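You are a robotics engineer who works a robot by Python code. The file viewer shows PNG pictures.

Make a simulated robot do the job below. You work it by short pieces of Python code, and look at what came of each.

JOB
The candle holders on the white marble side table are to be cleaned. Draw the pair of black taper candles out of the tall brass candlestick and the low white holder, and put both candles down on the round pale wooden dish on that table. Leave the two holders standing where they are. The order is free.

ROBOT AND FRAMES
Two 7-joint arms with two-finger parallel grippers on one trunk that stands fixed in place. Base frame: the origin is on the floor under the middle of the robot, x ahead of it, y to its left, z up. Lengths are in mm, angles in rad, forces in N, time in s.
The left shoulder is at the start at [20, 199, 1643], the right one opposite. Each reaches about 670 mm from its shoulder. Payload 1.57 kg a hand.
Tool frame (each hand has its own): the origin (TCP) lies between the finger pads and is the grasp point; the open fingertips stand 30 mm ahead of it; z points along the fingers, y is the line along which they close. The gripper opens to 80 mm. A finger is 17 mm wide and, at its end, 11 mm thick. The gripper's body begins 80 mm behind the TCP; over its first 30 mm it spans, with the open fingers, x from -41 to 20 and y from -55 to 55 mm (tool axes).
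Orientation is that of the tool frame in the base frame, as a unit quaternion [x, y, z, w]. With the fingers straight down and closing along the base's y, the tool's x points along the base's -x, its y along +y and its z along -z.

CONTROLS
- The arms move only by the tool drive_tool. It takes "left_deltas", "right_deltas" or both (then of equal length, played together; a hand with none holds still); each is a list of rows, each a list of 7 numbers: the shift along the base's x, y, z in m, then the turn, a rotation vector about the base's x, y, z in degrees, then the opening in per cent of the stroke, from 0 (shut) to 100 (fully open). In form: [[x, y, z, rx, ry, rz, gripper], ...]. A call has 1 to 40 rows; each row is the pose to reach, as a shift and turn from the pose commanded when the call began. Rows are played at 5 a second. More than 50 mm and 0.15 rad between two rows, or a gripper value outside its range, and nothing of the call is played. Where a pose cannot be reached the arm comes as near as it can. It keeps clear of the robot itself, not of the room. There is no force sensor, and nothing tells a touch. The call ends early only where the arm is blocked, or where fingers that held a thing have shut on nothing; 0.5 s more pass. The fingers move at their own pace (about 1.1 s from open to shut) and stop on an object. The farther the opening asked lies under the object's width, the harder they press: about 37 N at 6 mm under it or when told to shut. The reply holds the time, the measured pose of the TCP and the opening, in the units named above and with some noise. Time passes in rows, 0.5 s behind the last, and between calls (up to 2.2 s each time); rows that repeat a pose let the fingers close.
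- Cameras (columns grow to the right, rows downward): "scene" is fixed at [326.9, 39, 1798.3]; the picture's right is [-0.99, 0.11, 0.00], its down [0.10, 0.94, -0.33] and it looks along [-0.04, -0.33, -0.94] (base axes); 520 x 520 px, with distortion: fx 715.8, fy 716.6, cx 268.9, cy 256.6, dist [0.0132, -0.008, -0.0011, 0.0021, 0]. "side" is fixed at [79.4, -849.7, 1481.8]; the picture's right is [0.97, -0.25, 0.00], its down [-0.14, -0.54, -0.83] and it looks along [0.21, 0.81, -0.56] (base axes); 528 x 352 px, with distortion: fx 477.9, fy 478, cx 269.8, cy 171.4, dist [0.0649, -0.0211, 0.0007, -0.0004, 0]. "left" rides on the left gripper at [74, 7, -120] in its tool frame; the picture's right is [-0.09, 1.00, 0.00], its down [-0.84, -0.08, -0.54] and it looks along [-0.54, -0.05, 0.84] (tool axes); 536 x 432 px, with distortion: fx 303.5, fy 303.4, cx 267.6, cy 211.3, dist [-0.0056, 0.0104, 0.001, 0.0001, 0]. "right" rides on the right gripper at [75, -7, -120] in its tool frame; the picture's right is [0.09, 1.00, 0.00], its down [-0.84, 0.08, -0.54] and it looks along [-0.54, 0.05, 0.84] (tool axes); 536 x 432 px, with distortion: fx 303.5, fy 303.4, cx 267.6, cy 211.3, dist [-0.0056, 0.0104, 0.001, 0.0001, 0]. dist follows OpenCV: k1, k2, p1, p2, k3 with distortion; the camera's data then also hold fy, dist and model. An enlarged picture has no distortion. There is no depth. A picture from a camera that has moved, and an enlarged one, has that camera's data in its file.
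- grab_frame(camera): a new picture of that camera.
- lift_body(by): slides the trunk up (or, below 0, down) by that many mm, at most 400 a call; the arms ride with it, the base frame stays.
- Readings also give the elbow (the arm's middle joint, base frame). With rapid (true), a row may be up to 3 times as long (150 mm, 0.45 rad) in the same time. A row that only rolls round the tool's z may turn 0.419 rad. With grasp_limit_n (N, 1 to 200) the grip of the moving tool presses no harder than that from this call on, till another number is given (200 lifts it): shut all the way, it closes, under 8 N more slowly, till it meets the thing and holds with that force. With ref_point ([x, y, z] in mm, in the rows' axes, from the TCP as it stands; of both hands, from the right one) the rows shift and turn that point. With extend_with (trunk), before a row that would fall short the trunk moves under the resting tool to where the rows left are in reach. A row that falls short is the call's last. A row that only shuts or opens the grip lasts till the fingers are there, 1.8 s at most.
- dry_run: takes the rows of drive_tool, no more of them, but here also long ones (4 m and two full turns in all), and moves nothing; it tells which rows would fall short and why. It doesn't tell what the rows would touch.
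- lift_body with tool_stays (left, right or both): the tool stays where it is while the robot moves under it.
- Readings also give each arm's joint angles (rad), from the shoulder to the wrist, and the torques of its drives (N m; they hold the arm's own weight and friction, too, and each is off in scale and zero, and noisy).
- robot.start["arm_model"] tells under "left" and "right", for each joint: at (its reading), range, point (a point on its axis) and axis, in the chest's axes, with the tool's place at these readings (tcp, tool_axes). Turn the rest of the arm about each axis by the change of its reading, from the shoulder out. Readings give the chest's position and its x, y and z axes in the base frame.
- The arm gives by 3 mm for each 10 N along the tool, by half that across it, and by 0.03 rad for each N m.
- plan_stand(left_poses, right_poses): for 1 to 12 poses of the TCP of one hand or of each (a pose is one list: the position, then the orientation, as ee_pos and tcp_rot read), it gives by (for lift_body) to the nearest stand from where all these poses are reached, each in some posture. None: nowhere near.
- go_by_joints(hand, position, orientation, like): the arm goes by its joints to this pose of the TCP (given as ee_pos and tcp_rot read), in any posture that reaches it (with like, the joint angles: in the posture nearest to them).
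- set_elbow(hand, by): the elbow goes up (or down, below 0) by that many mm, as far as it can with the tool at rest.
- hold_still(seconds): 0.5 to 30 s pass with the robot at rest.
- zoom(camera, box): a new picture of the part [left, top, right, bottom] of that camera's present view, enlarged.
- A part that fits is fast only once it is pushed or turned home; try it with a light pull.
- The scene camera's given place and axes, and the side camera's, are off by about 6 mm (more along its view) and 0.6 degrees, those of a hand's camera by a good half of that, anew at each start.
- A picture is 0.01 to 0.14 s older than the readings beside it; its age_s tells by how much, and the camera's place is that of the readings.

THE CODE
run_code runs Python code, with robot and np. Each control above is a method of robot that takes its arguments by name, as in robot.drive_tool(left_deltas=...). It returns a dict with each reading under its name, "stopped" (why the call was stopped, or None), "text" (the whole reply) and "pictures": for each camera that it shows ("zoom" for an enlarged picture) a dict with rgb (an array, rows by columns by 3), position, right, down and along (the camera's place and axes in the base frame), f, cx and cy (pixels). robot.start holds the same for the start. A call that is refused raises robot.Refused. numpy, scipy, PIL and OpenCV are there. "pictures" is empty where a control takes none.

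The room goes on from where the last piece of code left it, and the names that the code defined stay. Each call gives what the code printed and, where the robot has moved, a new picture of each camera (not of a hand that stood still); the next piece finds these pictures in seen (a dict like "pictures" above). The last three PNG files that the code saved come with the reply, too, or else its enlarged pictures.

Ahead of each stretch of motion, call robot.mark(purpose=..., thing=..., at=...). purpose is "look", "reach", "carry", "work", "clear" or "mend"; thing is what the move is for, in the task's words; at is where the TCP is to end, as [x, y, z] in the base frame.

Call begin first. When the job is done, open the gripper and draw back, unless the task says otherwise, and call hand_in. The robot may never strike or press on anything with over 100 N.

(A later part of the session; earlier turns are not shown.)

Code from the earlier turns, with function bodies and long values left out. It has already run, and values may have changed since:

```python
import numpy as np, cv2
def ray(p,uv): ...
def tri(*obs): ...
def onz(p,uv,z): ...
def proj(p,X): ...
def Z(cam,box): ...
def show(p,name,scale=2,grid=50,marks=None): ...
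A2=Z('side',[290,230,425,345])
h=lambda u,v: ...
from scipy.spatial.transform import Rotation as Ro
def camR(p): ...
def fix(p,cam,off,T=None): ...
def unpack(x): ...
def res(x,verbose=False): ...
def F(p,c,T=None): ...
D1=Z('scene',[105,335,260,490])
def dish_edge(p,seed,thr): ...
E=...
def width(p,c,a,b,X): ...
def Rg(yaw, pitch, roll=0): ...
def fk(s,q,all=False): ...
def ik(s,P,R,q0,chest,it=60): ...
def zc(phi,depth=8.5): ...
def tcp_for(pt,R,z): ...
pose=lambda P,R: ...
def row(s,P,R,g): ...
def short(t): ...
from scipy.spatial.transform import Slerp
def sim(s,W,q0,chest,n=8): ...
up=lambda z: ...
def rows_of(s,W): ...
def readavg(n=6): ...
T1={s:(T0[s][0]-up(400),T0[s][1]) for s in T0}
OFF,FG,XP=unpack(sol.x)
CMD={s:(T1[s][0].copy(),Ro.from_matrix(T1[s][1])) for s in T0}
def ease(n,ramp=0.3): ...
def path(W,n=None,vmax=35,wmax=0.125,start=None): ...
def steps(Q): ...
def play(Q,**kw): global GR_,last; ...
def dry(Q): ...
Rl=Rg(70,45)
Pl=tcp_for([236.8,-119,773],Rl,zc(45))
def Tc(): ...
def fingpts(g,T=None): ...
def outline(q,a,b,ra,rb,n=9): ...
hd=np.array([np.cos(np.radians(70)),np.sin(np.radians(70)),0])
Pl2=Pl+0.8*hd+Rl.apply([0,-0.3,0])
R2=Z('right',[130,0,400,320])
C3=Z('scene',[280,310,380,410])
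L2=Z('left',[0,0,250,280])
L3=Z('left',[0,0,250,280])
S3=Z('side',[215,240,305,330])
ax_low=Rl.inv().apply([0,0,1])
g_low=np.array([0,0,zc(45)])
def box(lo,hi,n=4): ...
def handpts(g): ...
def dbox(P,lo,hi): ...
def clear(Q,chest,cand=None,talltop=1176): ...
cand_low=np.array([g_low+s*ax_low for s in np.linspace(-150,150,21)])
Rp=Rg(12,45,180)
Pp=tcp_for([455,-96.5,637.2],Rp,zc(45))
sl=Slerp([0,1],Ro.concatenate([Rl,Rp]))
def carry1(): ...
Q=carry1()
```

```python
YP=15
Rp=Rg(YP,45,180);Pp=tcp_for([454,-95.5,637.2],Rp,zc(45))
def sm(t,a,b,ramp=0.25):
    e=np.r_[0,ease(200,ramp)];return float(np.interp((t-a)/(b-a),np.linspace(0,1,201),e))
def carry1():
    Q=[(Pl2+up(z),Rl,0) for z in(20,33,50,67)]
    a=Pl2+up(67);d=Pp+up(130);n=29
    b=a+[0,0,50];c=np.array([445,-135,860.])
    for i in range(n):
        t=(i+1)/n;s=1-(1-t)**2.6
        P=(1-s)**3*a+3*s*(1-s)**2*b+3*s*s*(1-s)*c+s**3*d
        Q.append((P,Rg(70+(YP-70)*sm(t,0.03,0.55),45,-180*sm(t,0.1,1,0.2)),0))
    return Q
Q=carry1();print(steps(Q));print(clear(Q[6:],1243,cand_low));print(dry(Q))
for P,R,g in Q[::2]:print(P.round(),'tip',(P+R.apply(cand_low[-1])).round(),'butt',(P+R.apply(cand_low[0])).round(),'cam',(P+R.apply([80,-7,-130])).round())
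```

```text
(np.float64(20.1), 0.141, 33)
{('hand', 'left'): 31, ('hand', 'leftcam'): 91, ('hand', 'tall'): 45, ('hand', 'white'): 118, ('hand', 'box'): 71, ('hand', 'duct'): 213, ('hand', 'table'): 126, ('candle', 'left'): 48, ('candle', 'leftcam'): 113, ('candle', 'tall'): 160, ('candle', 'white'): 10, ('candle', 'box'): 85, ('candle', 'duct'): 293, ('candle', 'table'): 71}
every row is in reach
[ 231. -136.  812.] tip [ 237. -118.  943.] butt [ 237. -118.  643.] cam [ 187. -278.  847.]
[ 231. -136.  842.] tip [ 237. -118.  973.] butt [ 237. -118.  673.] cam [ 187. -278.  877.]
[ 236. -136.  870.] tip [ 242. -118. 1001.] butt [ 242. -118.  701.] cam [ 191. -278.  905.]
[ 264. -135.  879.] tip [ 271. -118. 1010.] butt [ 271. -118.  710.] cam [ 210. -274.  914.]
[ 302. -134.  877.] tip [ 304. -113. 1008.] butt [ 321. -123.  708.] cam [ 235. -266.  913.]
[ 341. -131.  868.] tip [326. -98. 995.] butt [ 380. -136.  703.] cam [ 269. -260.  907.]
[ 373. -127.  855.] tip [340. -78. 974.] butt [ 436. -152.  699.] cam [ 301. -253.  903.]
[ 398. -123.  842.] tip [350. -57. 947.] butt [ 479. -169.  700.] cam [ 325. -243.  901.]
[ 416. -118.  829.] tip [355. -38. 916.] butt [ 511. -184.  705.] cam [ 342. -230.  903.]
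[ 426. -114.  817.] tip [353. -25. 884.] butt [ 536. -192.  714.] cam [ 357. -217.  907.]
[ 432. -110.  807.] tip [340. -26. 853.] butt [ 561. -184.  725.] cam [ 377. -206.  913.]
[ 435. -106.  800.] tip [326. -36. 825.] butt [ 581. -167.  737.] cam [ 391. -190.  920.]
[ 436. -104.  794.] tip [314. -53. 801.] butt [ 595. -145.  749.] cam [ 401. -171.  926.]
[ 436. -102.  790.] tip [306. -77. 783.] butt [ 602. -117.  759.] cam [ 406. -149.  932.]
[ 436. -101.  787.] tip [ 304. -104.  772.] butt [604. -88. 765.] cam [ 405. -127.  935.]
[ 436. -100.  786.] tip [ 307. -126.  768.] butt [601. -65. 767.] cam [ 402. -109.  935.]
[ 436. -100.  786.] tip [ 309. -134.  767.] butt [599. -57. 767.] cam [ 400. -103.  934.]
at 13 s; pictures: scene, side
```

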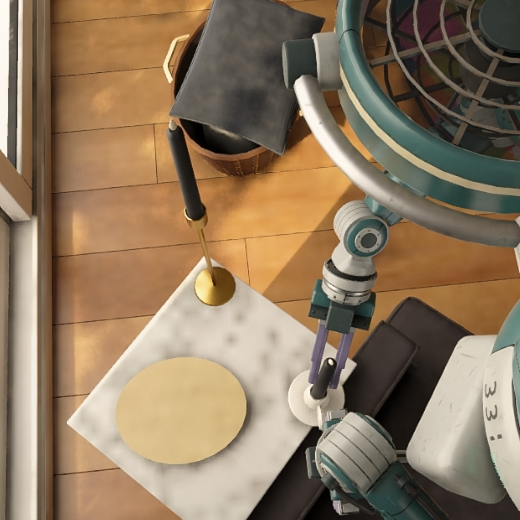

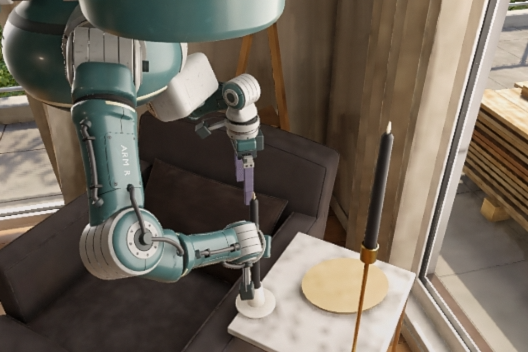

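```python
robot.mark(purpose='carry',thing='black taper candle from the low white holder',at=Pp.round().tolist())
play(Q)
S4=Z('side',[255,190,425,330]);C4=Z('scene',[40,280,330,500]);L4=Z('left',[40,60,340,340])
cpts=lambda:[CMD['right'][0]+CMD['right'][1].apply(g_low+s*ax_low) for s in(-120,-60,0,60,130.5,149)]
for p,c,T,f in((S4,'side',None,'a1.png'),(C4,'scene',None,'a2.png'),(L4,'left',T1['left'],'a3.png')):
    q=F(p,c,T);show(p,f,marks=proj(q,fingpts(last['right_gripper_width'])+cpts()))
```

```text
t: 20.2
left_ee_pos: [241.0, -3.2, 881.4]
left_tcp_rot: [0.0, 1.0, 0.0, -0.001]
left_gripper_width: 80.1
left_joint angles: [0.286, -0.093, -0.815, 1.752, 0.161, -2.011, 0.878]
left_joint torques: [4.46, -3.43, 0.82, 2.77, 0.0, 0.03, -0.02]
left_elbow: [104.4, 158.6, 1021.9]
right_ee_pos: [436.9, -100.1, 786.3]
right_tcp_rot: [0.917, 0.121, 0.377, -0.05]
right_gripper_width: 17.9
right_joint angles: [0.686, 0.398, -1.497, 1.134, -0.072, -0.548, -1.773]
right_joint torques: [8.18, 0.46, 2.49, 2.11, -0.27, 0.21, -0.07]
right_elbow: [166.9, -269.3, 1065.8]
right joints allow a turn about the tool's z of: [3.491, -2.269]
trunk travel left (down, up): [-618.0, 622.0]
chest position: [0.5, 0.5, 1244.1]
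chest axes: [[1.0, 0.0, 0.0], [0.0, 1.0, 0.0], [0.0, 0.0, 1.0]]
stopped None | cmd [ 435.9 -100.3  785.9] err [1.  0.2 0.4] rot err deg [-0.05  0.3   0.04]
at 20 s; pictures: scene, right, side, a1.png, a2.png, a3.png
```

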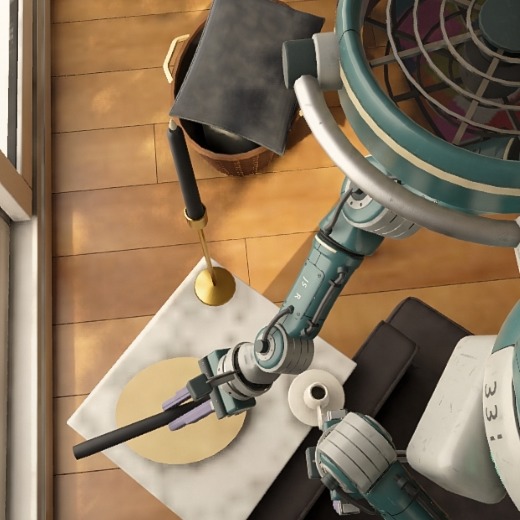

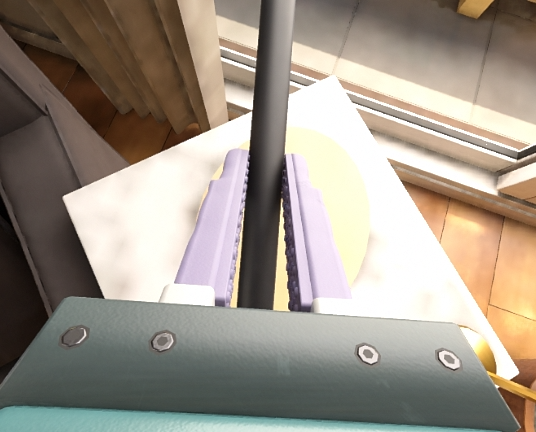

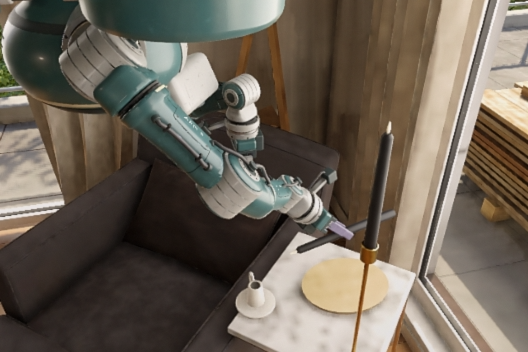

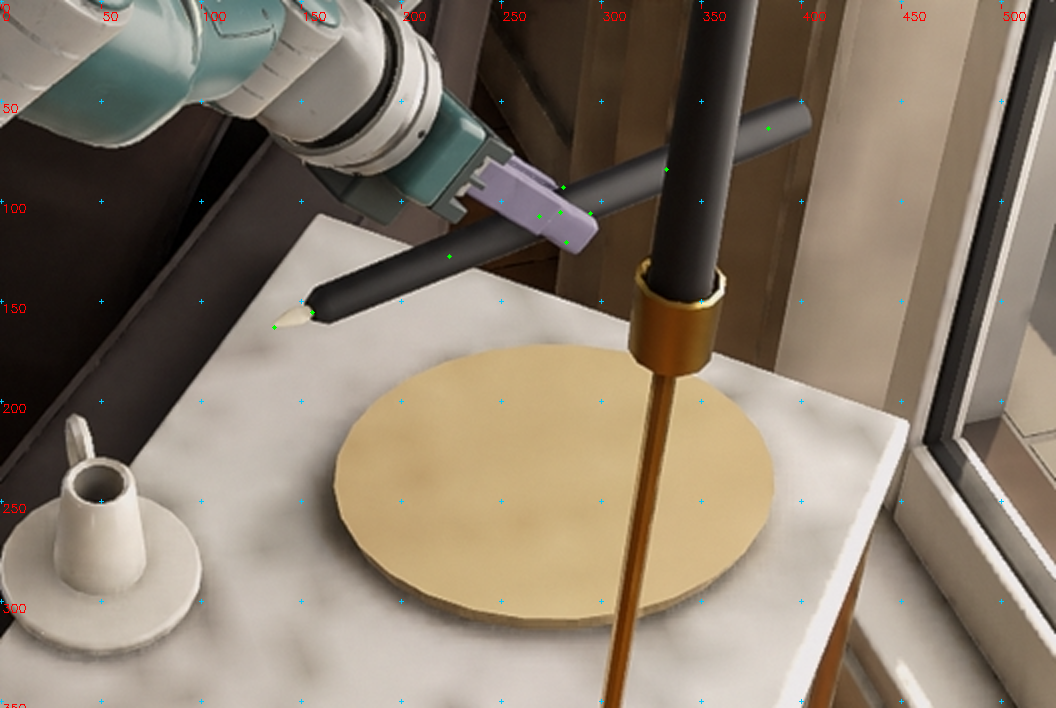

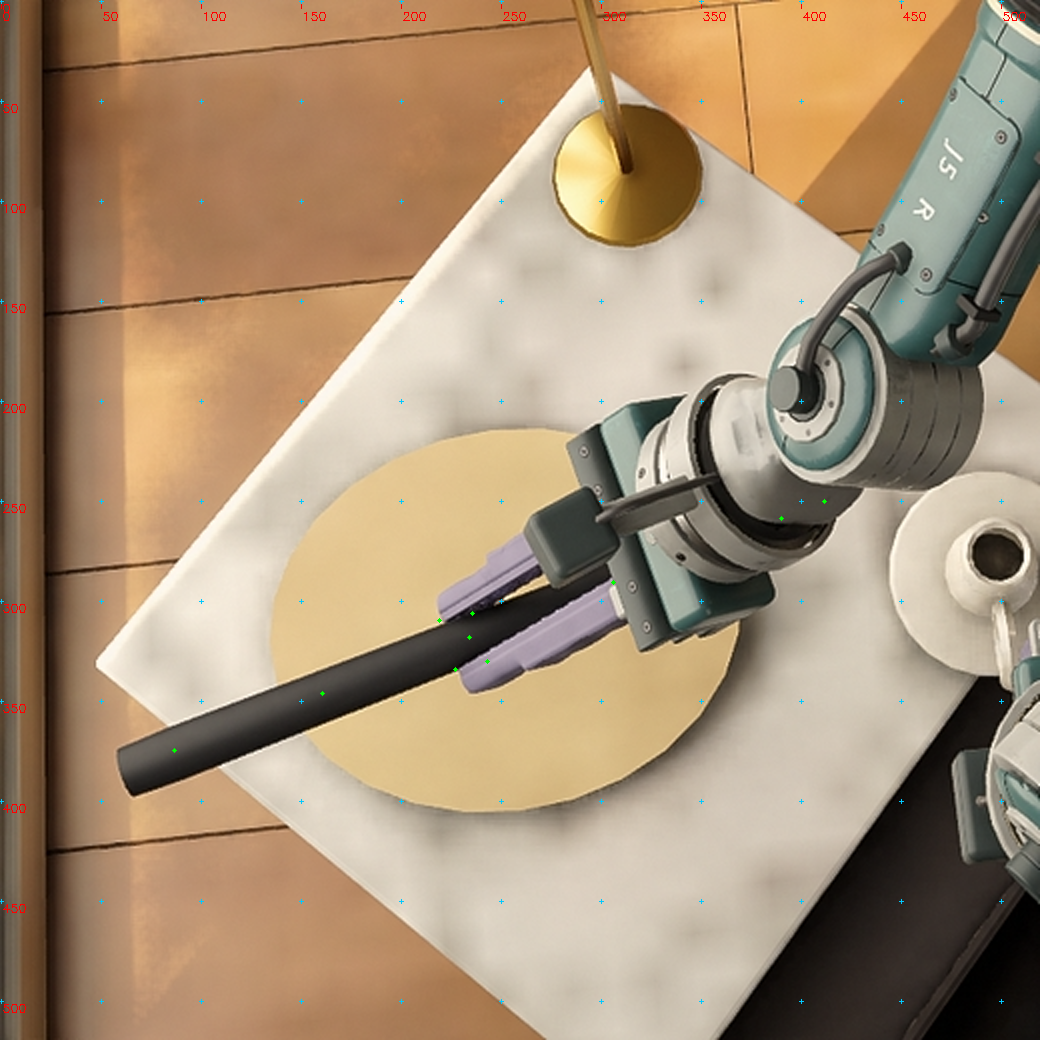

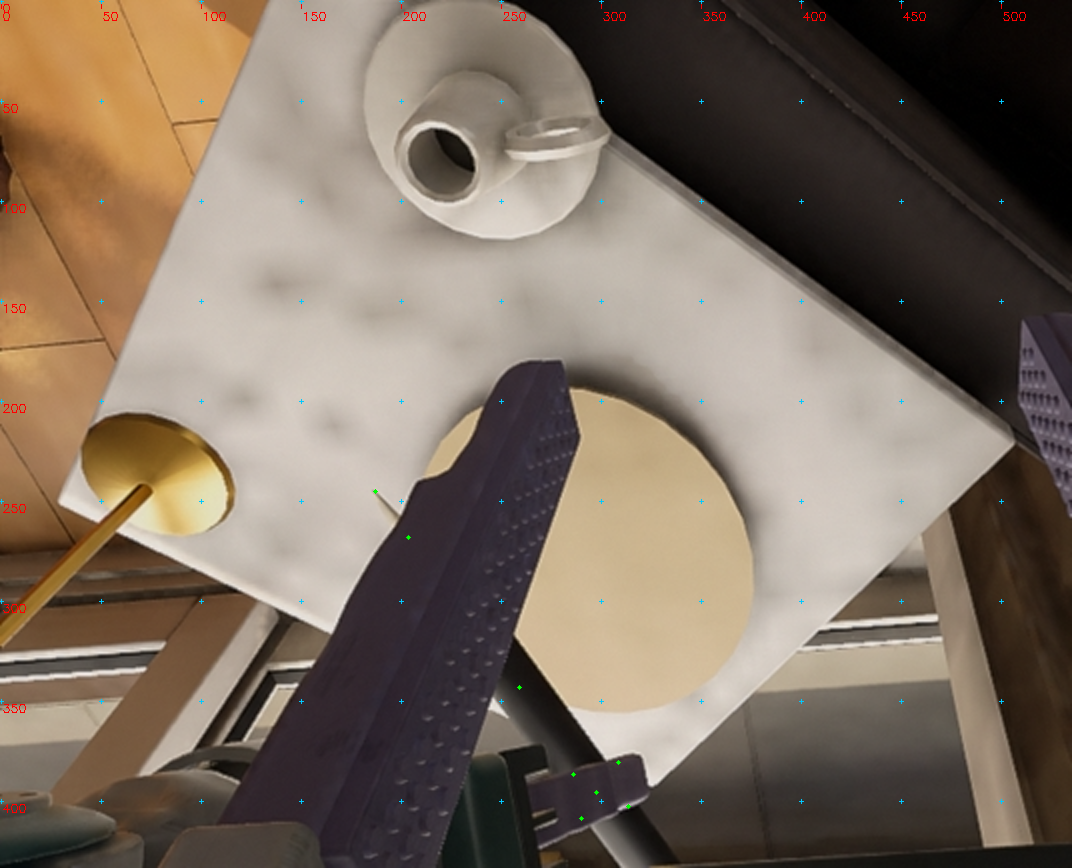

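```python
print('butt',tri((F(S4,'side'),h(804,113)),(F(C4,'scene'),h(126,773))))
print('tip',tri((F(S4,'side'),h(274,326)),(F(L4,'left',T1['left']),h(375,492))))
print('pred',[c.round(1) for c in cpts()])
print('handle top',tri((F(S4,'side'),h(77,425)),(F(L4,'left',T1['left']),h(550,156))))
robot.mark(purpose='carry',thing='black taper candle from the low white holder',at=Pp.round().tolist())
r=robot.lift_body(by=-108);print(r['text']);last=r
for s in CMD:CMD[s]=(CMD[s][0]-up(108),CMD[s][1])
T2L=(T1['left'][0]-up(108),T1['left'][1]);CH=1135.1
print(CMD['right'][0],fk('right',r['right_joint angles'])[0]+up(CH))
cpts=lambda:[CMD['right'][0]+CMD['right'][1].apply(g_low+s*ax_low) for s in(-139,-60,0,60,130.5,149)]
S4=Z('side',[270,230,410,325]);C4=Z('scene',[70,320,300,480]);R4=Z('right',[100,0,450,320])
for p,c,T,f in((S4,'side',None,'a1.png'),(C4,'scene',None,'a2.png'),(R4,'right',Tc(),'a3.png')):
    q=F(p,c,T);show(p,f,marks=proj(q,fingpts(last['right_gripper_width'])+cpts()))
```

```text
butt (array([589.8, -58.4, 767.3]), [1.5, 1.5])
tip (array([ 310.1, -133.9,  767.6]), [0.1, 0.1])
pred [array([569.9, -64.4, 767.2]), array([512. , -80. , 767.2]), array([454. , -95.5, 767.2]), array([ 396. , -111. ,  767.2]), array([ 327.9, -129.3,  767.2]), array([ 310.1, -134.1,  767.2])]
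handle top (array([236.8, -82. , 676.6]), [1.6, 1.6])
t: 22.1
left_ee_pos: [242.2, -1.6, 775.4]
left_tcp_rot: [0.0, 1.0, 0.0, -0.001]
left_gripper_width: 80.1
left_joint angles: [0.286, -0.093, -0.815, 1.756, 0.161, -2.014, 0.88]
left_joint torques: [3.93, -3.2, 0.6, 2.58, 0.01, 0.1, -0.06]
left_elbow: [104.4, 158.5, 913.6]
right_ee_pos: [435.5, -100.2, 677.5]
right_tcp_rot: [0.917, 0.121, 0.377, -0.05]
right_gripper_width: 17.9
right_joint angles: [0.672, 0.398, -1.468, 1.14, -0.066, -0.552, -1.805]
right_joint torques: [7.29, -0.4, 2.89, 1.86, -0.42, 0.22, 0.03]
right_elbow: [165.5, -266.0, 957.3]
trunk travel left (down, up): [-510.0, 730.0]
chest position: [-0.6, 0.4, 1135.5]
chest axes: [[1.0, 0.0, 0.0], [0.0, 1.0, 0.0], [0.0, 0.0, 1.0]]
[ 435.9143805  -100.34602714  677.92361108] [ 436.13115763 -100.05006494  678.70625976]
at 22 s; pictures: scene, right, left, side, a1.png, a2.png, a3.png
```

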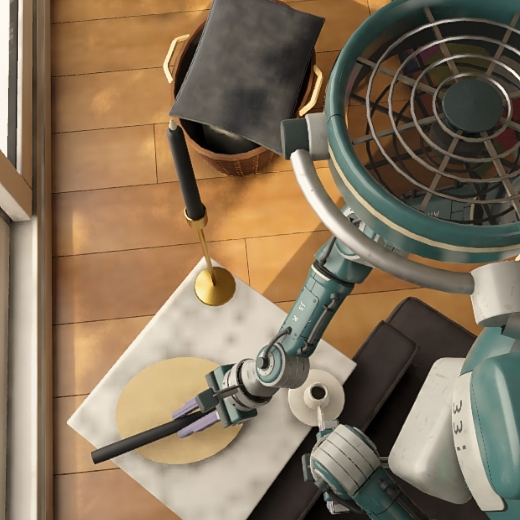

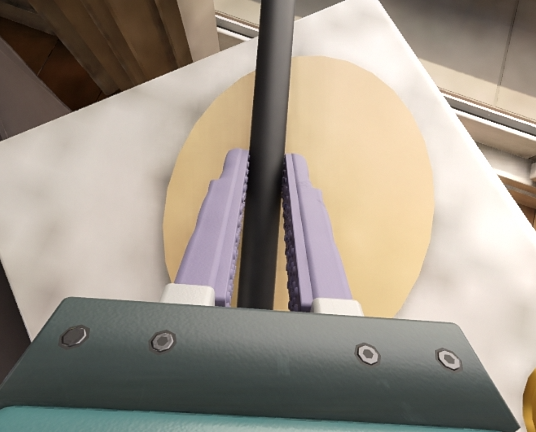

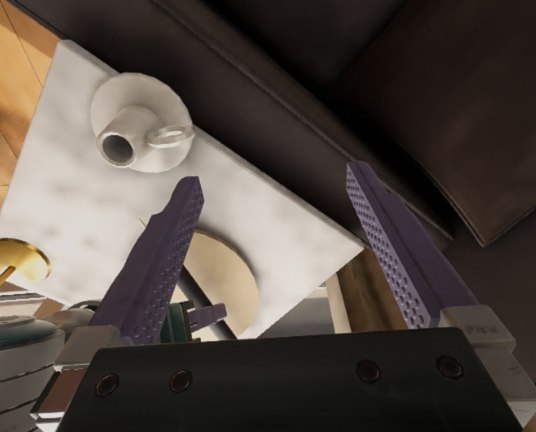

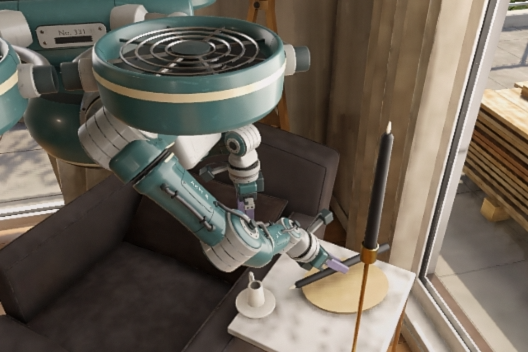

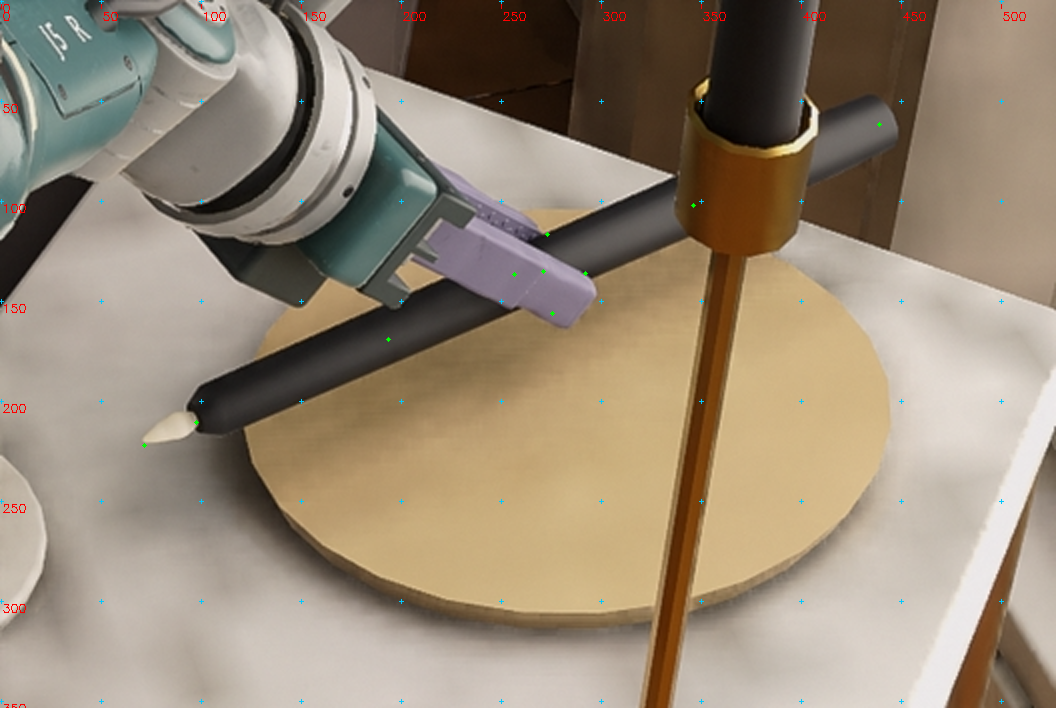

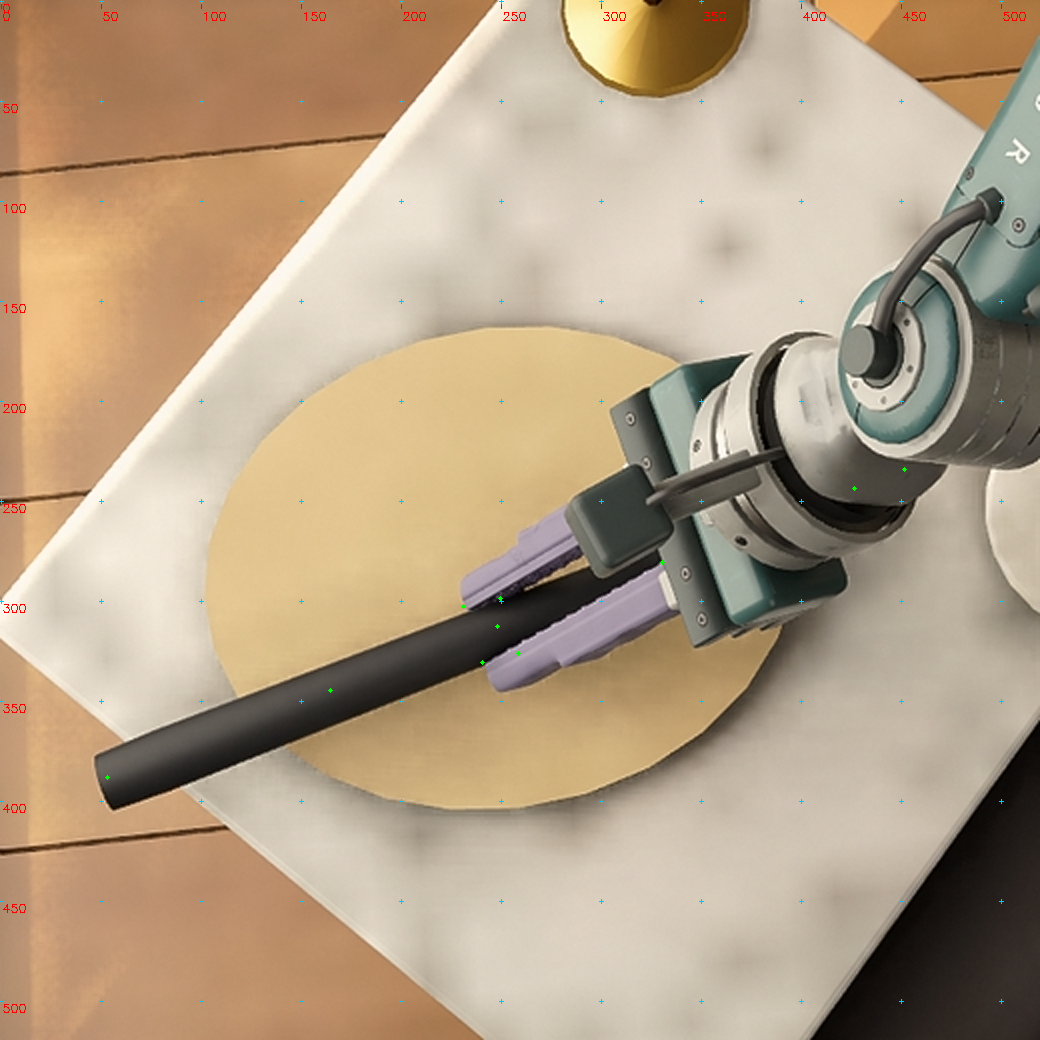

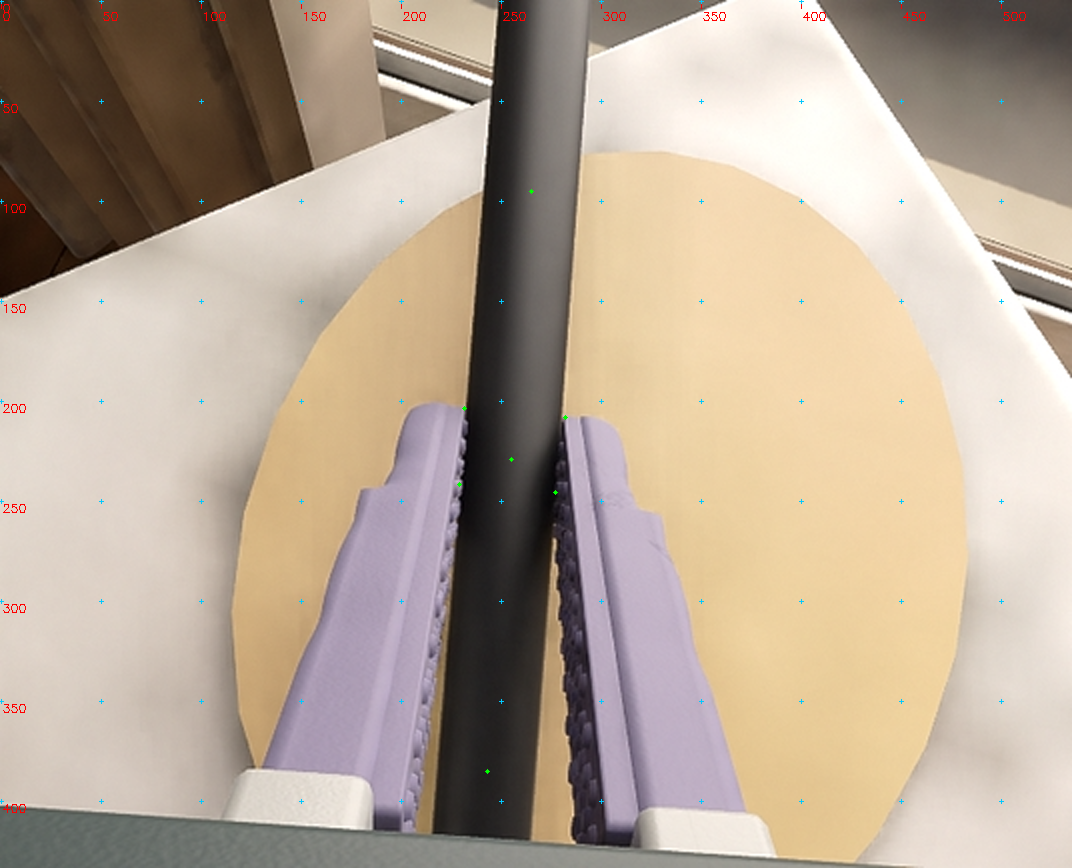

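```python
from scipy.ndimage import map_coordinates
def edge_off(q,c,nn,rng,sign=1,chan=None):
    # position (mm along nn from c) of the strongest dark->bright step
    s=np.linspace(rng[0],rng[1],161);uv=proj(q,c+s[:,None]*nn)
    im=q['rgb'].astype(float);im=im.mean(2) if chan is None else chan(im)
    v=map_coordinates(im,[uv[:,1],uv[:,0]],order=1,mode='nearest');g=np.convolve(np.gradient(v)*sign,np.ones(9)/9,'same')
    i=g.argmax();w=np.clip(g[max(0,i-12):i+13],0,None);return float((s[max(0,i-12):i+13]*w).sum()/w.sum()),g[i]
def cand_off(q,a,d,ss):
    for s in ss:
        c=a+d*s;nn=np.cross(d,c-q['position']);nn/=np.linalg.norm(nn)
        e1=edge_off(q,c,nn,(5,15));e2=edge_off(q,c,-nn,(5,15))
        print('  s',s,'n',nn.round(2),'off',round((e1[0]-e2[0])/2,2),'dia',round(e1[0]+e2[0],1),'str',round(e1[1],1),round(e2[1],1))
a=CMD['right'][0]+Rp.apply(g_low);d=Rp.apply(ax_low)
L4=Z('left',[150,215,280,345])
print('side');cand_off(F(S4,'side'),a,d,[-50,-35,45,100,110])
print('scene');cand_off(F(C4,'scene'),a,d,[-125,-100,-70,-40])
print('right');cand_off(F(R4,'right',Tc()),a,d,[-70,-50,-30])
print('left');cand_off(F(L4,'left',T2L),a,d,[-70,-50,40,50])
e=dish_edge(R4,[(400,250),(160,300)],45);e=e[(e[:,1]<370)|(e[:,0]>400)];e=e[e[:,1]<420]
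for z in(625,627,629,631):
    out=[]
    for q,ee in((F(R4,'right',Tc()),e),(F(D1,'scene'),E[0][2]),(F(A2,'side'),E[1][2])):
        el=cv2.fitEllipse(np.array([onz(q,uv,z)[:2] for uv in ee[::3]],np.float32));out.append((np.round(el[0],1),np.round(el[1],1)))
    print(z,out)
ell=lambda z:[[454.6+104.6*np.cos(t),-121.3+83.7*np.sin(t),z] for t in np.linspace(0,2*np.pi,60)]
show(L4,'a1.png',marks=proj(F(L4,'left',T2L),ell(627.5)+cpts()+fingpts(17.9)));show(R4,'a2.png',marks=proj(F(R4,'right',Tc()),ell(627.5)))
```

```text
side
  s -50 n [ 0.21 -0.77 -0.61] off -1.12 dia 19.3 str 4.3 10.8
  s -35 n [ 0.21 -0.77 -0.61] off -1.16 dia 19.1 str 4.4 10.3
  s 45 n [ 0.21 -0.77 -0.61] off -1.39 dia 17.8 str 5.0 7.5
  s 100 n [ 0.21 -0.77 -0.61] off -1.46 dia 16.9 str 5.7 7.4
  s 110 n [ 0.21 -0.77 -0.61] off -1.51 dia 16.8 str 5.4 7.8
scene
  s -125 n [ 0.26 -0.96  0.14] off -1.49 dia 20.5 str 9.1 9.5
  s -100 n [ 0.26 -0.96  0.14] off -1.45 dia 20.4 str 7.4 12.5
  s -70 n [ 0.26 -0.96  0.14] off -1.35 dia 19.9 str 7.9 8.1
  s -40 n [ 0.26 -0.96  0.14] off -1.26 dia 19.3 str 8.3 6.9
right
  s -70 n [ 0.26 -0.97  0.03] off -0.14 dia 20.2 str 9.8 18.7
  s -50 n [ 0.26 -0.97  0.03] off -0.12 dia 19.8 str 9.8 13.1
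  s -30 n [ 0.26 -0.97  0.03] off -0.14 dia 19.5 str 10.3 11.7
left
  s -70 n [ 0.21 -0.78  0.59] off -3.26 dia 21.7 str 0.2 0.3
  s -50 n [ 0.21 -0.78  0.59] off 0.18 dia 22.3 str 0.2 13.2
  s 40 n [ 0.21 -0.78  0.59] off -0.76 dia 18.1 str 9.0 13.0
  s 50 n [ 0.21 -0.78  0.59] off -0.72 dia 17.9 str 9.1 13.6
625 [(array([ 456.5, -122.7]), array([170.8, 213.3])), (array([ 455. , -121.6]), array([167.9, 209.7])), (array([ 455.7, -119.1]), array([167.3, 209. ]))]
627 [(array([ 455.9, -122.5]), array([169., 211.])), (array([ 454.7, -121.3]), array([167.6, 209.4])), (array([ 454.8, -120.8]), array([166.9, 208.5]))]
629 [(array([ 455.3, -122.3]), array([167.2, 208.8])), (array([ 454.5, -121.1]), array([167.3, 209. ])), (array([ 453.9, -122.5]), array([166.5, 208. ]))]
631 [(array([ 454.7, -122.1]), array([165.4, 206.5])), (array([ 454.3, -120.8]), array([167. , 208.7])), (array([ 453. , -124.2]), array([166.1, 207.5]))]
at 22 s; pictures: a1.png, a2.png
```

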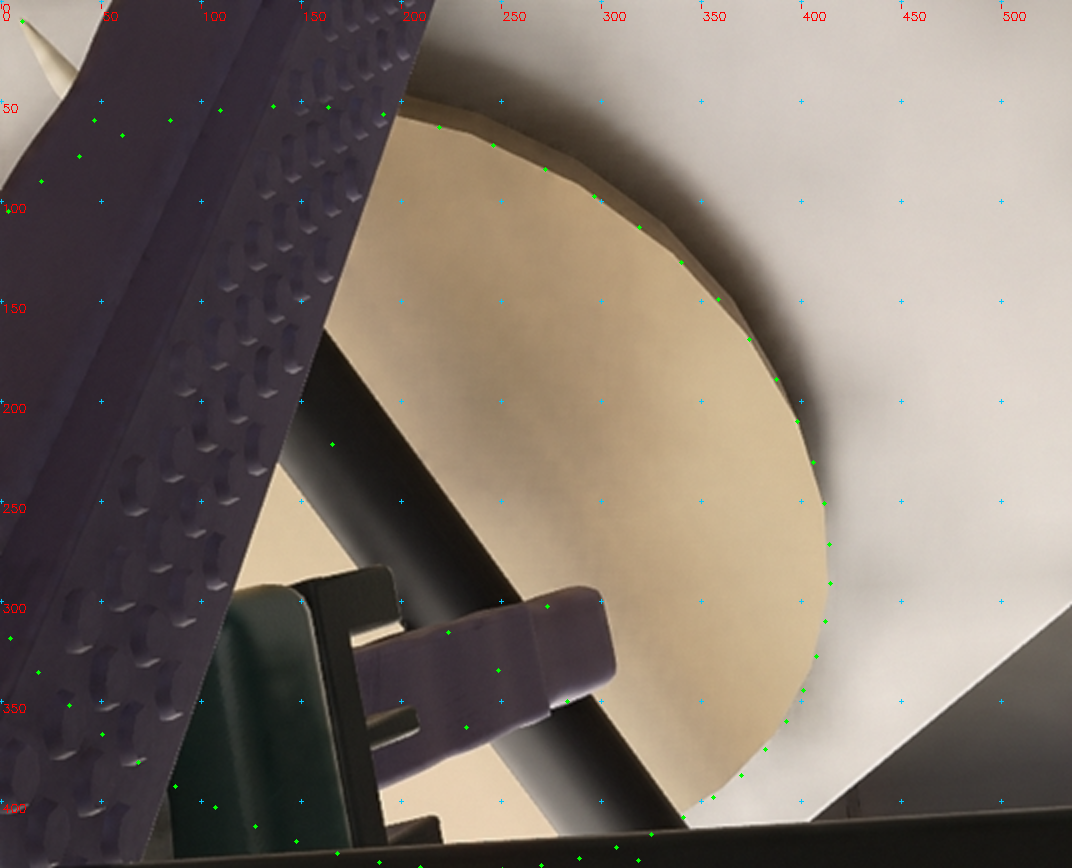

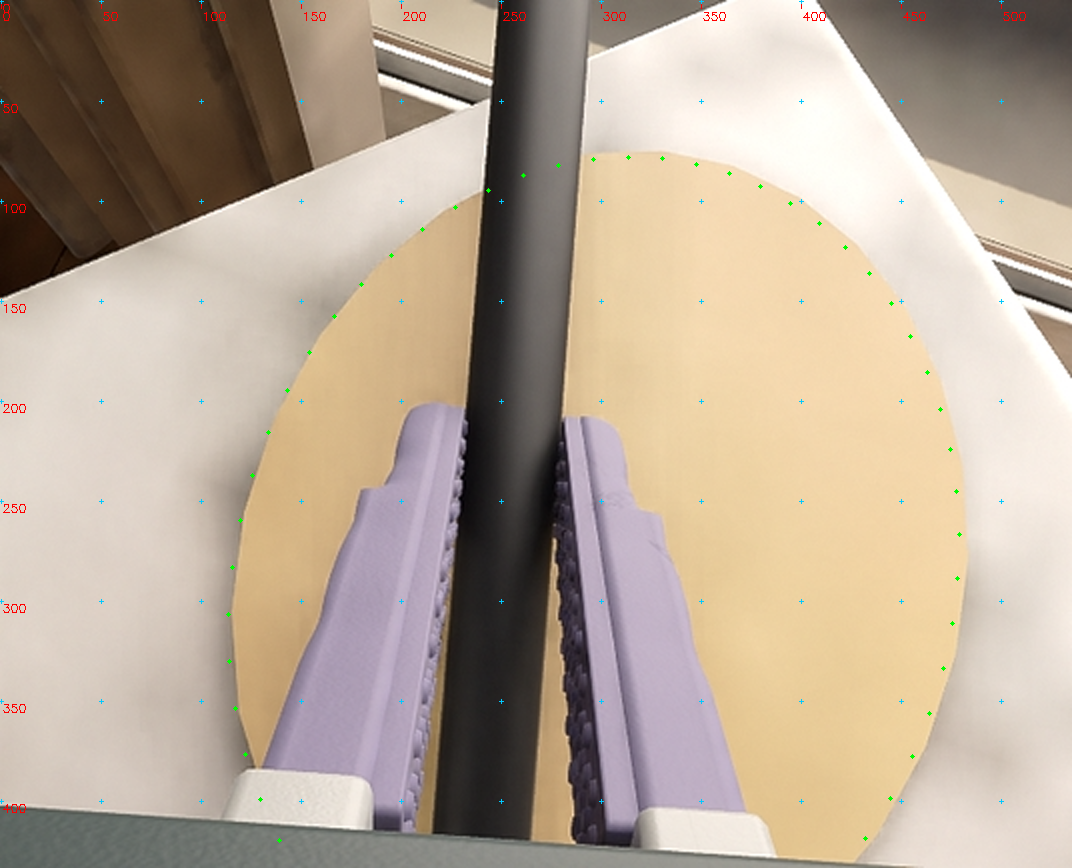

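```python
Rp2=Rg(YP,44.3,180);Pp2=tcp_for([454,-96,637.1],Rp2,zc(45))
P_,R_=CMD['right'];sl=Slerp([0,1],Ro.concatenate([R_,Rp2]))
Q=[(P_+(Pp2-P_)*s,sl(min(1,s*1.2)),0) for s in(0.2,0.5,0.75,0.9,0.97,1.0)]
t=dry(Q);print(t)
if 'every row' in t:
    robot.mark(purpose='carry',thing='black taper candle from the low white holder',at=Pp2.round().tolist())
    play(Q)
    S5=Z('side',[270,230,410,325]);C5=Z('scene',[70,320,300,480]);L5=Z('left',[150,215,280,345]);R5=Z('right',[100,0,450,320])
    a=Pp2+Rp2.apply(g_low);d=Rp2.apply(ax_low)
    print('side');cand_off(F(S5,'side'),a,d,[-50,-35,45,100,110])
    print('scene');cand_off(F(C5,'scene'),a,d,[-125,-100,-70,-40])
    show(S5,'a1.png',marks=proj(F(S5,'side'),ell(627.5)));show(L5,'a2.png',marks=proj(F(L5,'left',T2L),ell(627.5)))
```

```text
every row is in reach
t: 23.5
left_ee_pos: [241.2, -1.6, 775.4]
left_tcp_rot: [0.0, 1.0, 0.0, -0.001]
left_gripper_width: 80.1
left_joint angles: [0.286, -0.091, -0.815, 1.754, 0.161, -2.012, 0.88]
left_joint torques: [4.43, -3.09, 0.72, 2.74, 0.0, 0.0, -0.02]
left_elbow: [104.4, 158.5, 913.6]
right_ee_pos: [435.4, -102.3, 656.1]
right_tcp_rot: [0.914, 0.122, 0.383, -0.052]
right_gripper_width: 17.9
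right_joint angles: [0.62, 0.319, -1.424, 0.958, -0.199, -0.442, -1.735]
right_joint torques: [7.17, -0.65, 2.55, 1.67, -0.37, 0.17, 0.03]
right_elbow: [158.1, -247.6, 944.6]
right joints allow a turn about the tool's z of: [3.665, -2.269]
trunk travel left (down, up): [-510.0, 730.0]
chest position: [-0.7, 0.4, 1135.6]
chest axes: [[1.0, 0.0, -0.0001], [0.0, 1.0, 0.0], [0.0001, 0.0, 1.0]]
stopped None | cmd [ 435.7 -100.9  655.6] err [-0.3 -1.4  0.5] rot err deg [0.03 0.23 0.24]
side
  s -50 n [ 0.22 -0.77 -0.59] off -0.8 dia 19.1 str 2.2 8.5
  s -35 n [ 0.22 -0.77 -0.59] off -0.88 dia 18.9 str 2.3 8.2
  s 45 n [ 0.22 -0.77 -0.59] off -0.87 dia 17.8 str 2.6 3.5
  s 100 n [ 0.22 -0.77 -0.59] off -0.9 dia 16.8 str 2.9 6.0
  s 110 n [ 0.22 -0.77 -0.59] off -1.02 dia 16.8 str 2.9 2.0
scene
  s -125 n [ 0.25 -0.96  0.14] off -0.97 dia 20.5 str 8.2 12.3
  s -100 n [ 0.25 -0.96  0.14] off -0.87 dia 20.3 str 6.0 7.0
  s -70 n [ 0.25 -0.96  0.14] off -0.77 dia 19.9 str 8.7 2.5
  s -40 n [ 0.25 -0.96  0.14] off -0.59 dia 19.3 str 6.0 2.6
at 24 s; pictures: scene, right, side, a1.png, a2.png
```

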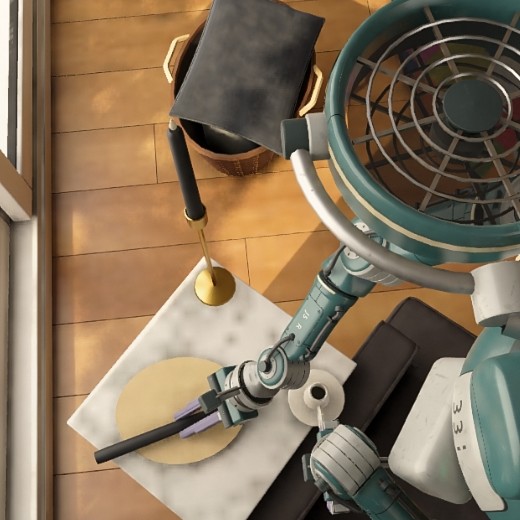

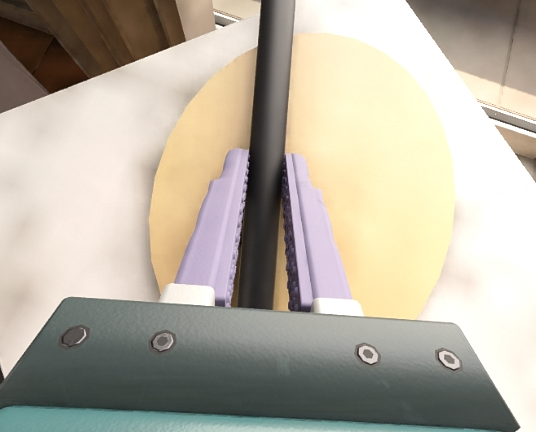

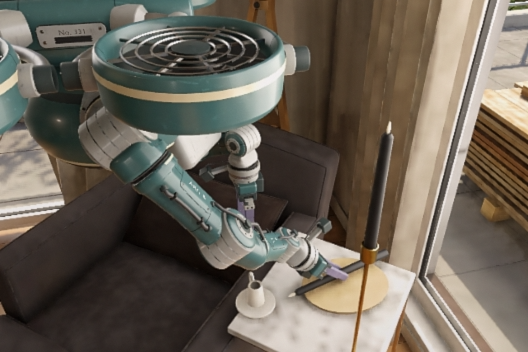

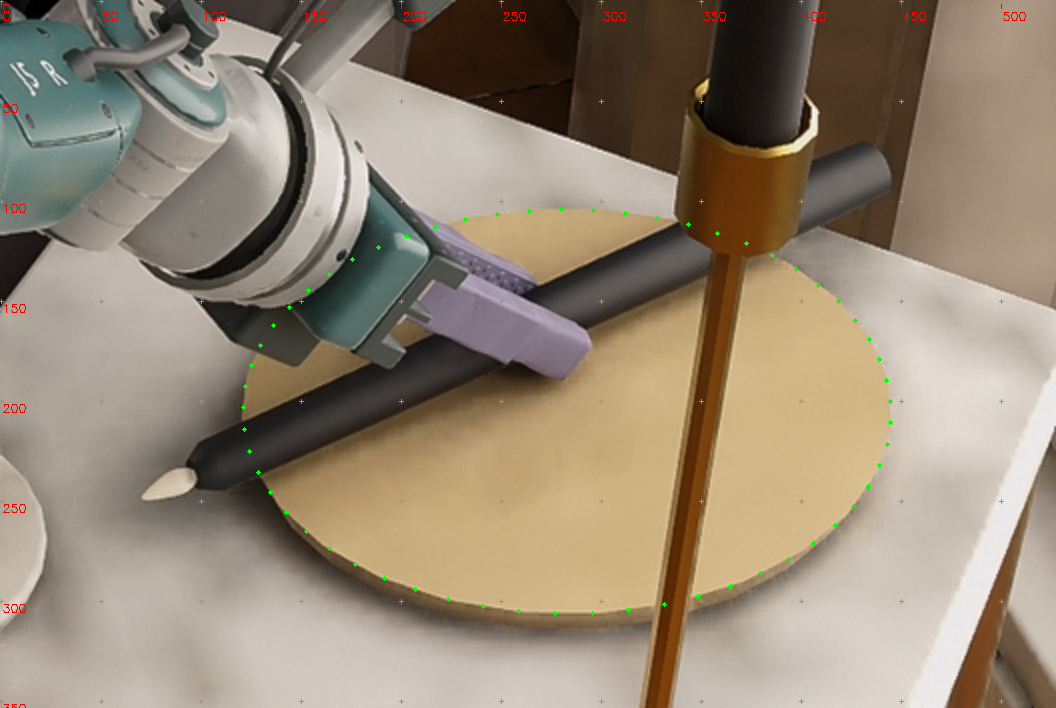

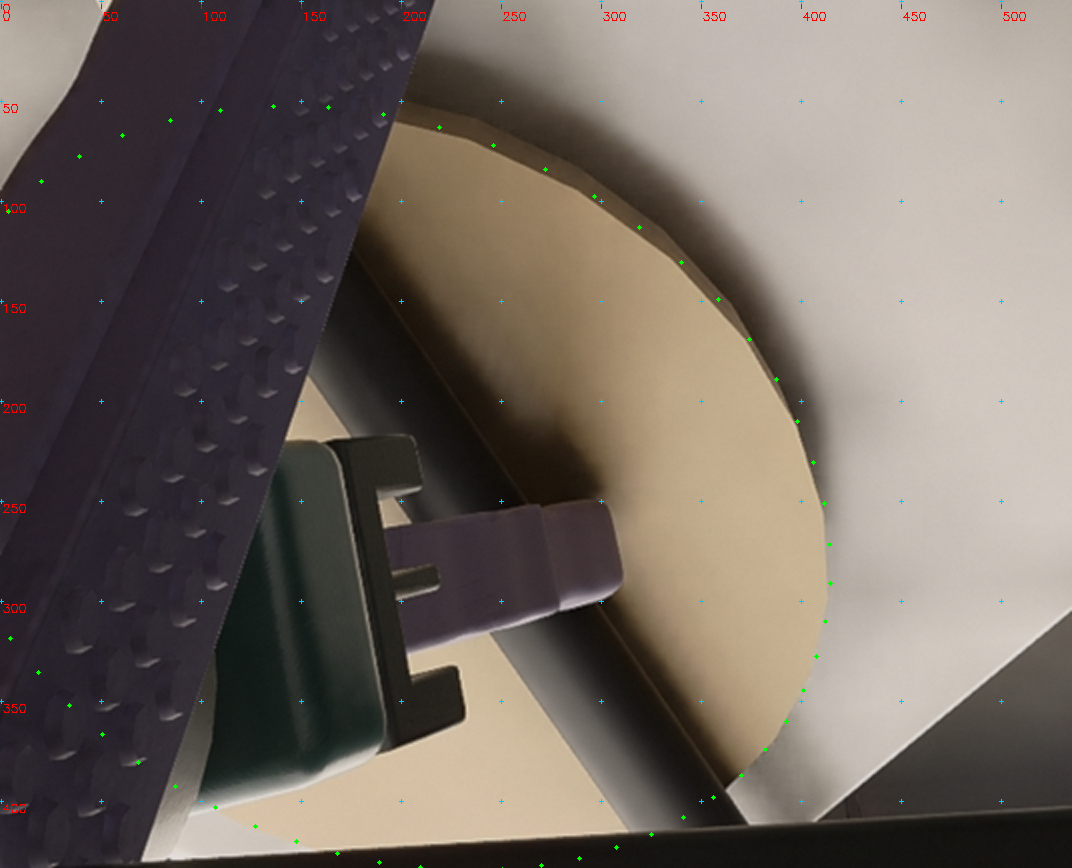

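```python
robot.mark(purpose='clear',thing='black taper candle from the low white holder',at=(Pp2+up(40)).round().tolist())
play([(Pp2,Rp2,27)])
S6=Z('side',[270,230,410,325]);C6=Z('scene',[70,320,300,480]);R6=Z('right',[100,0,450,320])
print('side');cand_off(F(S6,'side'),a,d,[-50,-35,45,100,110])
print('scene');cand_off(F(C6,'scene'),a,d,[-125,-100,-70,-40])
show(R6,'a1.png')
```

```text
t: 24.3
left_ee_pos: [241.3, -1.6, 775.4]
left_tcp_rot: [0.0, 1.0, 0.0, -0.001]
left_gripper_width: 80.1
left_joint angles: [0.286, -0.091, -0.815, 1.754, 0.161, -2.012, 0.88]
left_joint torques: [4.53, -3.44, 0.65, 2.88, -0.01, 0.02, -0.04]
left_elbow: [104.4, 158.5, 913.6]
right_ee_pos: [435.6, -102.2, 656.3]
right_tcp_rot: [0.914, 0.122, 0.383, -0.052]
right_gripper_width: 26.7
right_joint angles: [0.62, 0.319, -1.424, 0.958, -0.197, -0.442, -1.735]
right_joint torques: [7.06, 0.14, 2.28, 1.93, -0.31, 0.07, 0.01]
right_elbow: [158.1, -247.6, 944.6]
right joints allow a turn about the tool's z of: [3.665, -2.269]
trunk travel left (down, up): [-510.0, 730.0]
chest position: [-0.6, 0.4, 1135.6]
chest axes: [[1.0, 0.0, 0.0], [0.0, 1.0, 0.0], [0.0, 0.0, 1.0]]
stopped None | cmd [ 435.7 -100.9  655.6] err [-0.1 -1.3  0.7] rot err deg [0.03 0.23 0.24]
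side
  s -50 n [ 0.22 -0.77 -0.59] off -1.68 dia 19.2 str 2.9 7.3
  s -35 n [ 0.22 -0.77 -0.59] off -1.68 dia 19.0 str 2.9 8.0
  s 45 n [ 0.22 -0.77 -0.59] off -1.71 dia 17.8 str 1.5 4.0
  s 100 n [ 0.22 -0.77 -0.59] off -1.69 dia 16.8 str 2.9 4.9
  s 110 n [ 0.22 -0.77 -0.59] off -1.63 dia 16.6 str 3.0 1.9
scene
  s -125 n [ 0.25 -0.96  0.14] off -2.21 dia 20.5 str 8.0 10.0
  s -100 n [ 0.25 -0.96  0.14] off -1.99 dia 20.4 str 7.5 8.8
  s -70 n [ 0.25 -0.96  0.14] off -1.81 dia 19.7 str 5.9 3.1
  s -40 n [ 0.25 -0.96  0.14] off -1.7 dia 19.2 str 8.2 2.4
at 24 s; pictures: scene, right, side, a1.png
```

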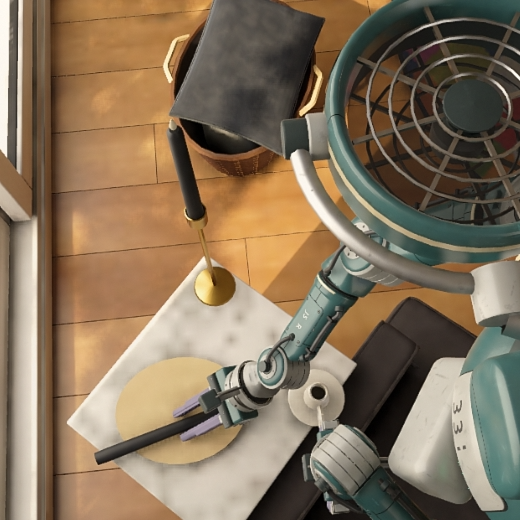

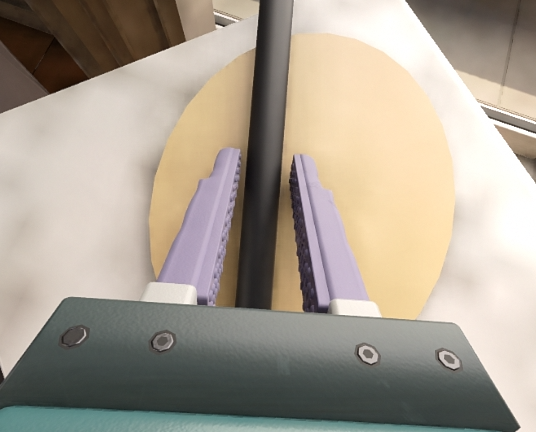

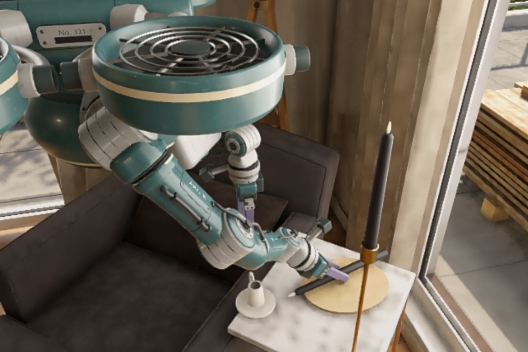

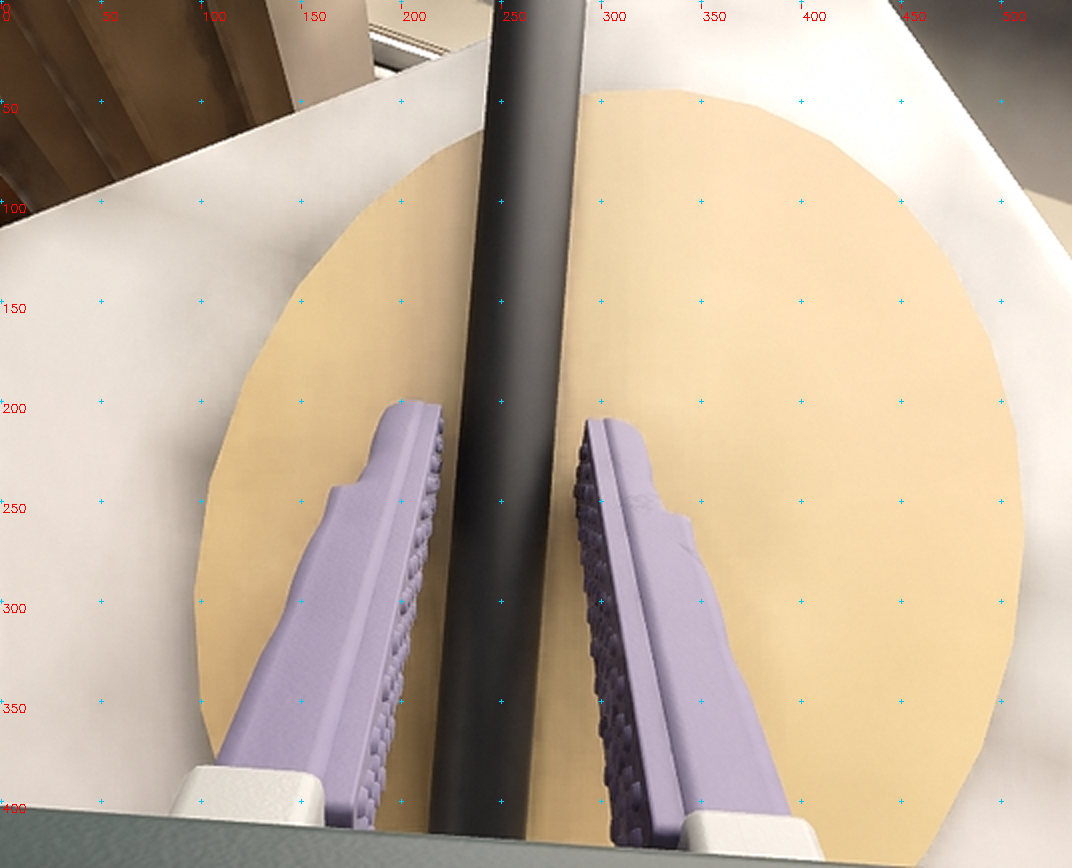

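```python
C6=Z('scene',[70,320,300,480]);print('scene');cand_off(F(C6,'scene'),a,d,[-125,-100,-70,-40])
a_low,d_low=a.copy(),d.copy()
YT=-8;PH=30
Rt=Rg(YT,-PH,180);Pt=tcp_for([385.3,-324.6,1032],Rt,zc(PH))
def reach2():
    Q=[(Pp2+up(6),Rp2,30),(Pp2+up(20),Rp2,36)]
    a=Pp2+up(20);d=Pt-Rt.apply([0,0,28]);n=21
    b=a+[-10,-15,150];c=d-Rt.apply([0,0,120])+[0,-20,0]
    for i in range(n):
        t=(i+1)/n;s=t+t*t-t**3
        P=(1-s)**3*a+3*s*(1-s)**2*b+3*s*s*(1-s)*c+s**3*d
        k=sm(t,0,0.8)
        Q.append((P,Rg(YP+(YT-YP)*sm(t,0.3,0.9),44.3+(-PH-44.3)*k,180),min(45,40+5*i)))
    return Q
Q=reach2();print(steps(Q));print(clear(Q[:-4],CH));print(dry(Q))
for P,R,g in Q[::2]:print(P.round(),'wrist',(P+R.apply([0,0,-210])).round(),clear([(P,R,g)],CH)['hand','tall'])
```

```text
scene
  s -125 n [ 0.25 -0.96  0.14] off -2.21 dia 20.5 str 8.0 9.9
  s -100 n [ 0.25 -0.96  0.14] off -1.99 dia 20.4 str 7.6 8.8
  s -70 n [ 0.25 -0.96  0.14] off -1.8 dia 19.7 str 5.9 3.2
  s -40 n [ 0.25 -0.96  0.14] off -1.71 dia 19.3 str 8.3 2.3
(np.float64(33.9), 0.102, 23)
{('hand', 'left'): 33, ('hand', 'leftcam'): 90, ('hand', 'tall'): 18, ('hand', 'white'): 33, ('hand', 'box'): 57, ('hand', 'duct'): 164, ('hand', 'table'): 6}
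every row is in reach
[ 436. -101.  662.] wrist [ 291. -140.  808.] 134
[ 433. -105.  698.] wrist [ 285. -144.  842.] 131
[ 419. -121.  745.] wrist [ 255. -165.  869.] 119
[ 395. -150.  794.] wrist [ 212. -199.  885.] 97
[ 366. -188.  842.] wrist [ 170. -239.  895.] 82
[ 338. -228.  885.] wrist [ 133. -270.  900.] 51
[ 318. -264.  923.] wrist [ 111. -290.  898.] 21
[ 309. -292.  954.] wrist [ 110. -301.  890.] 28
[ 312. -309.  977.] wrist [ 125. -303.  882.] 27
[ 323. -317.  993.] wrist [ 142. -297.  888.] 18
[ 335. -318. 1002.] wrist [ 155. -293.  897.] 9
[ 340. -318. 1005.] wrist [ 160. -293.  900.] 7
at 24 s; pictures: scene, side, 118_zoom.png
```

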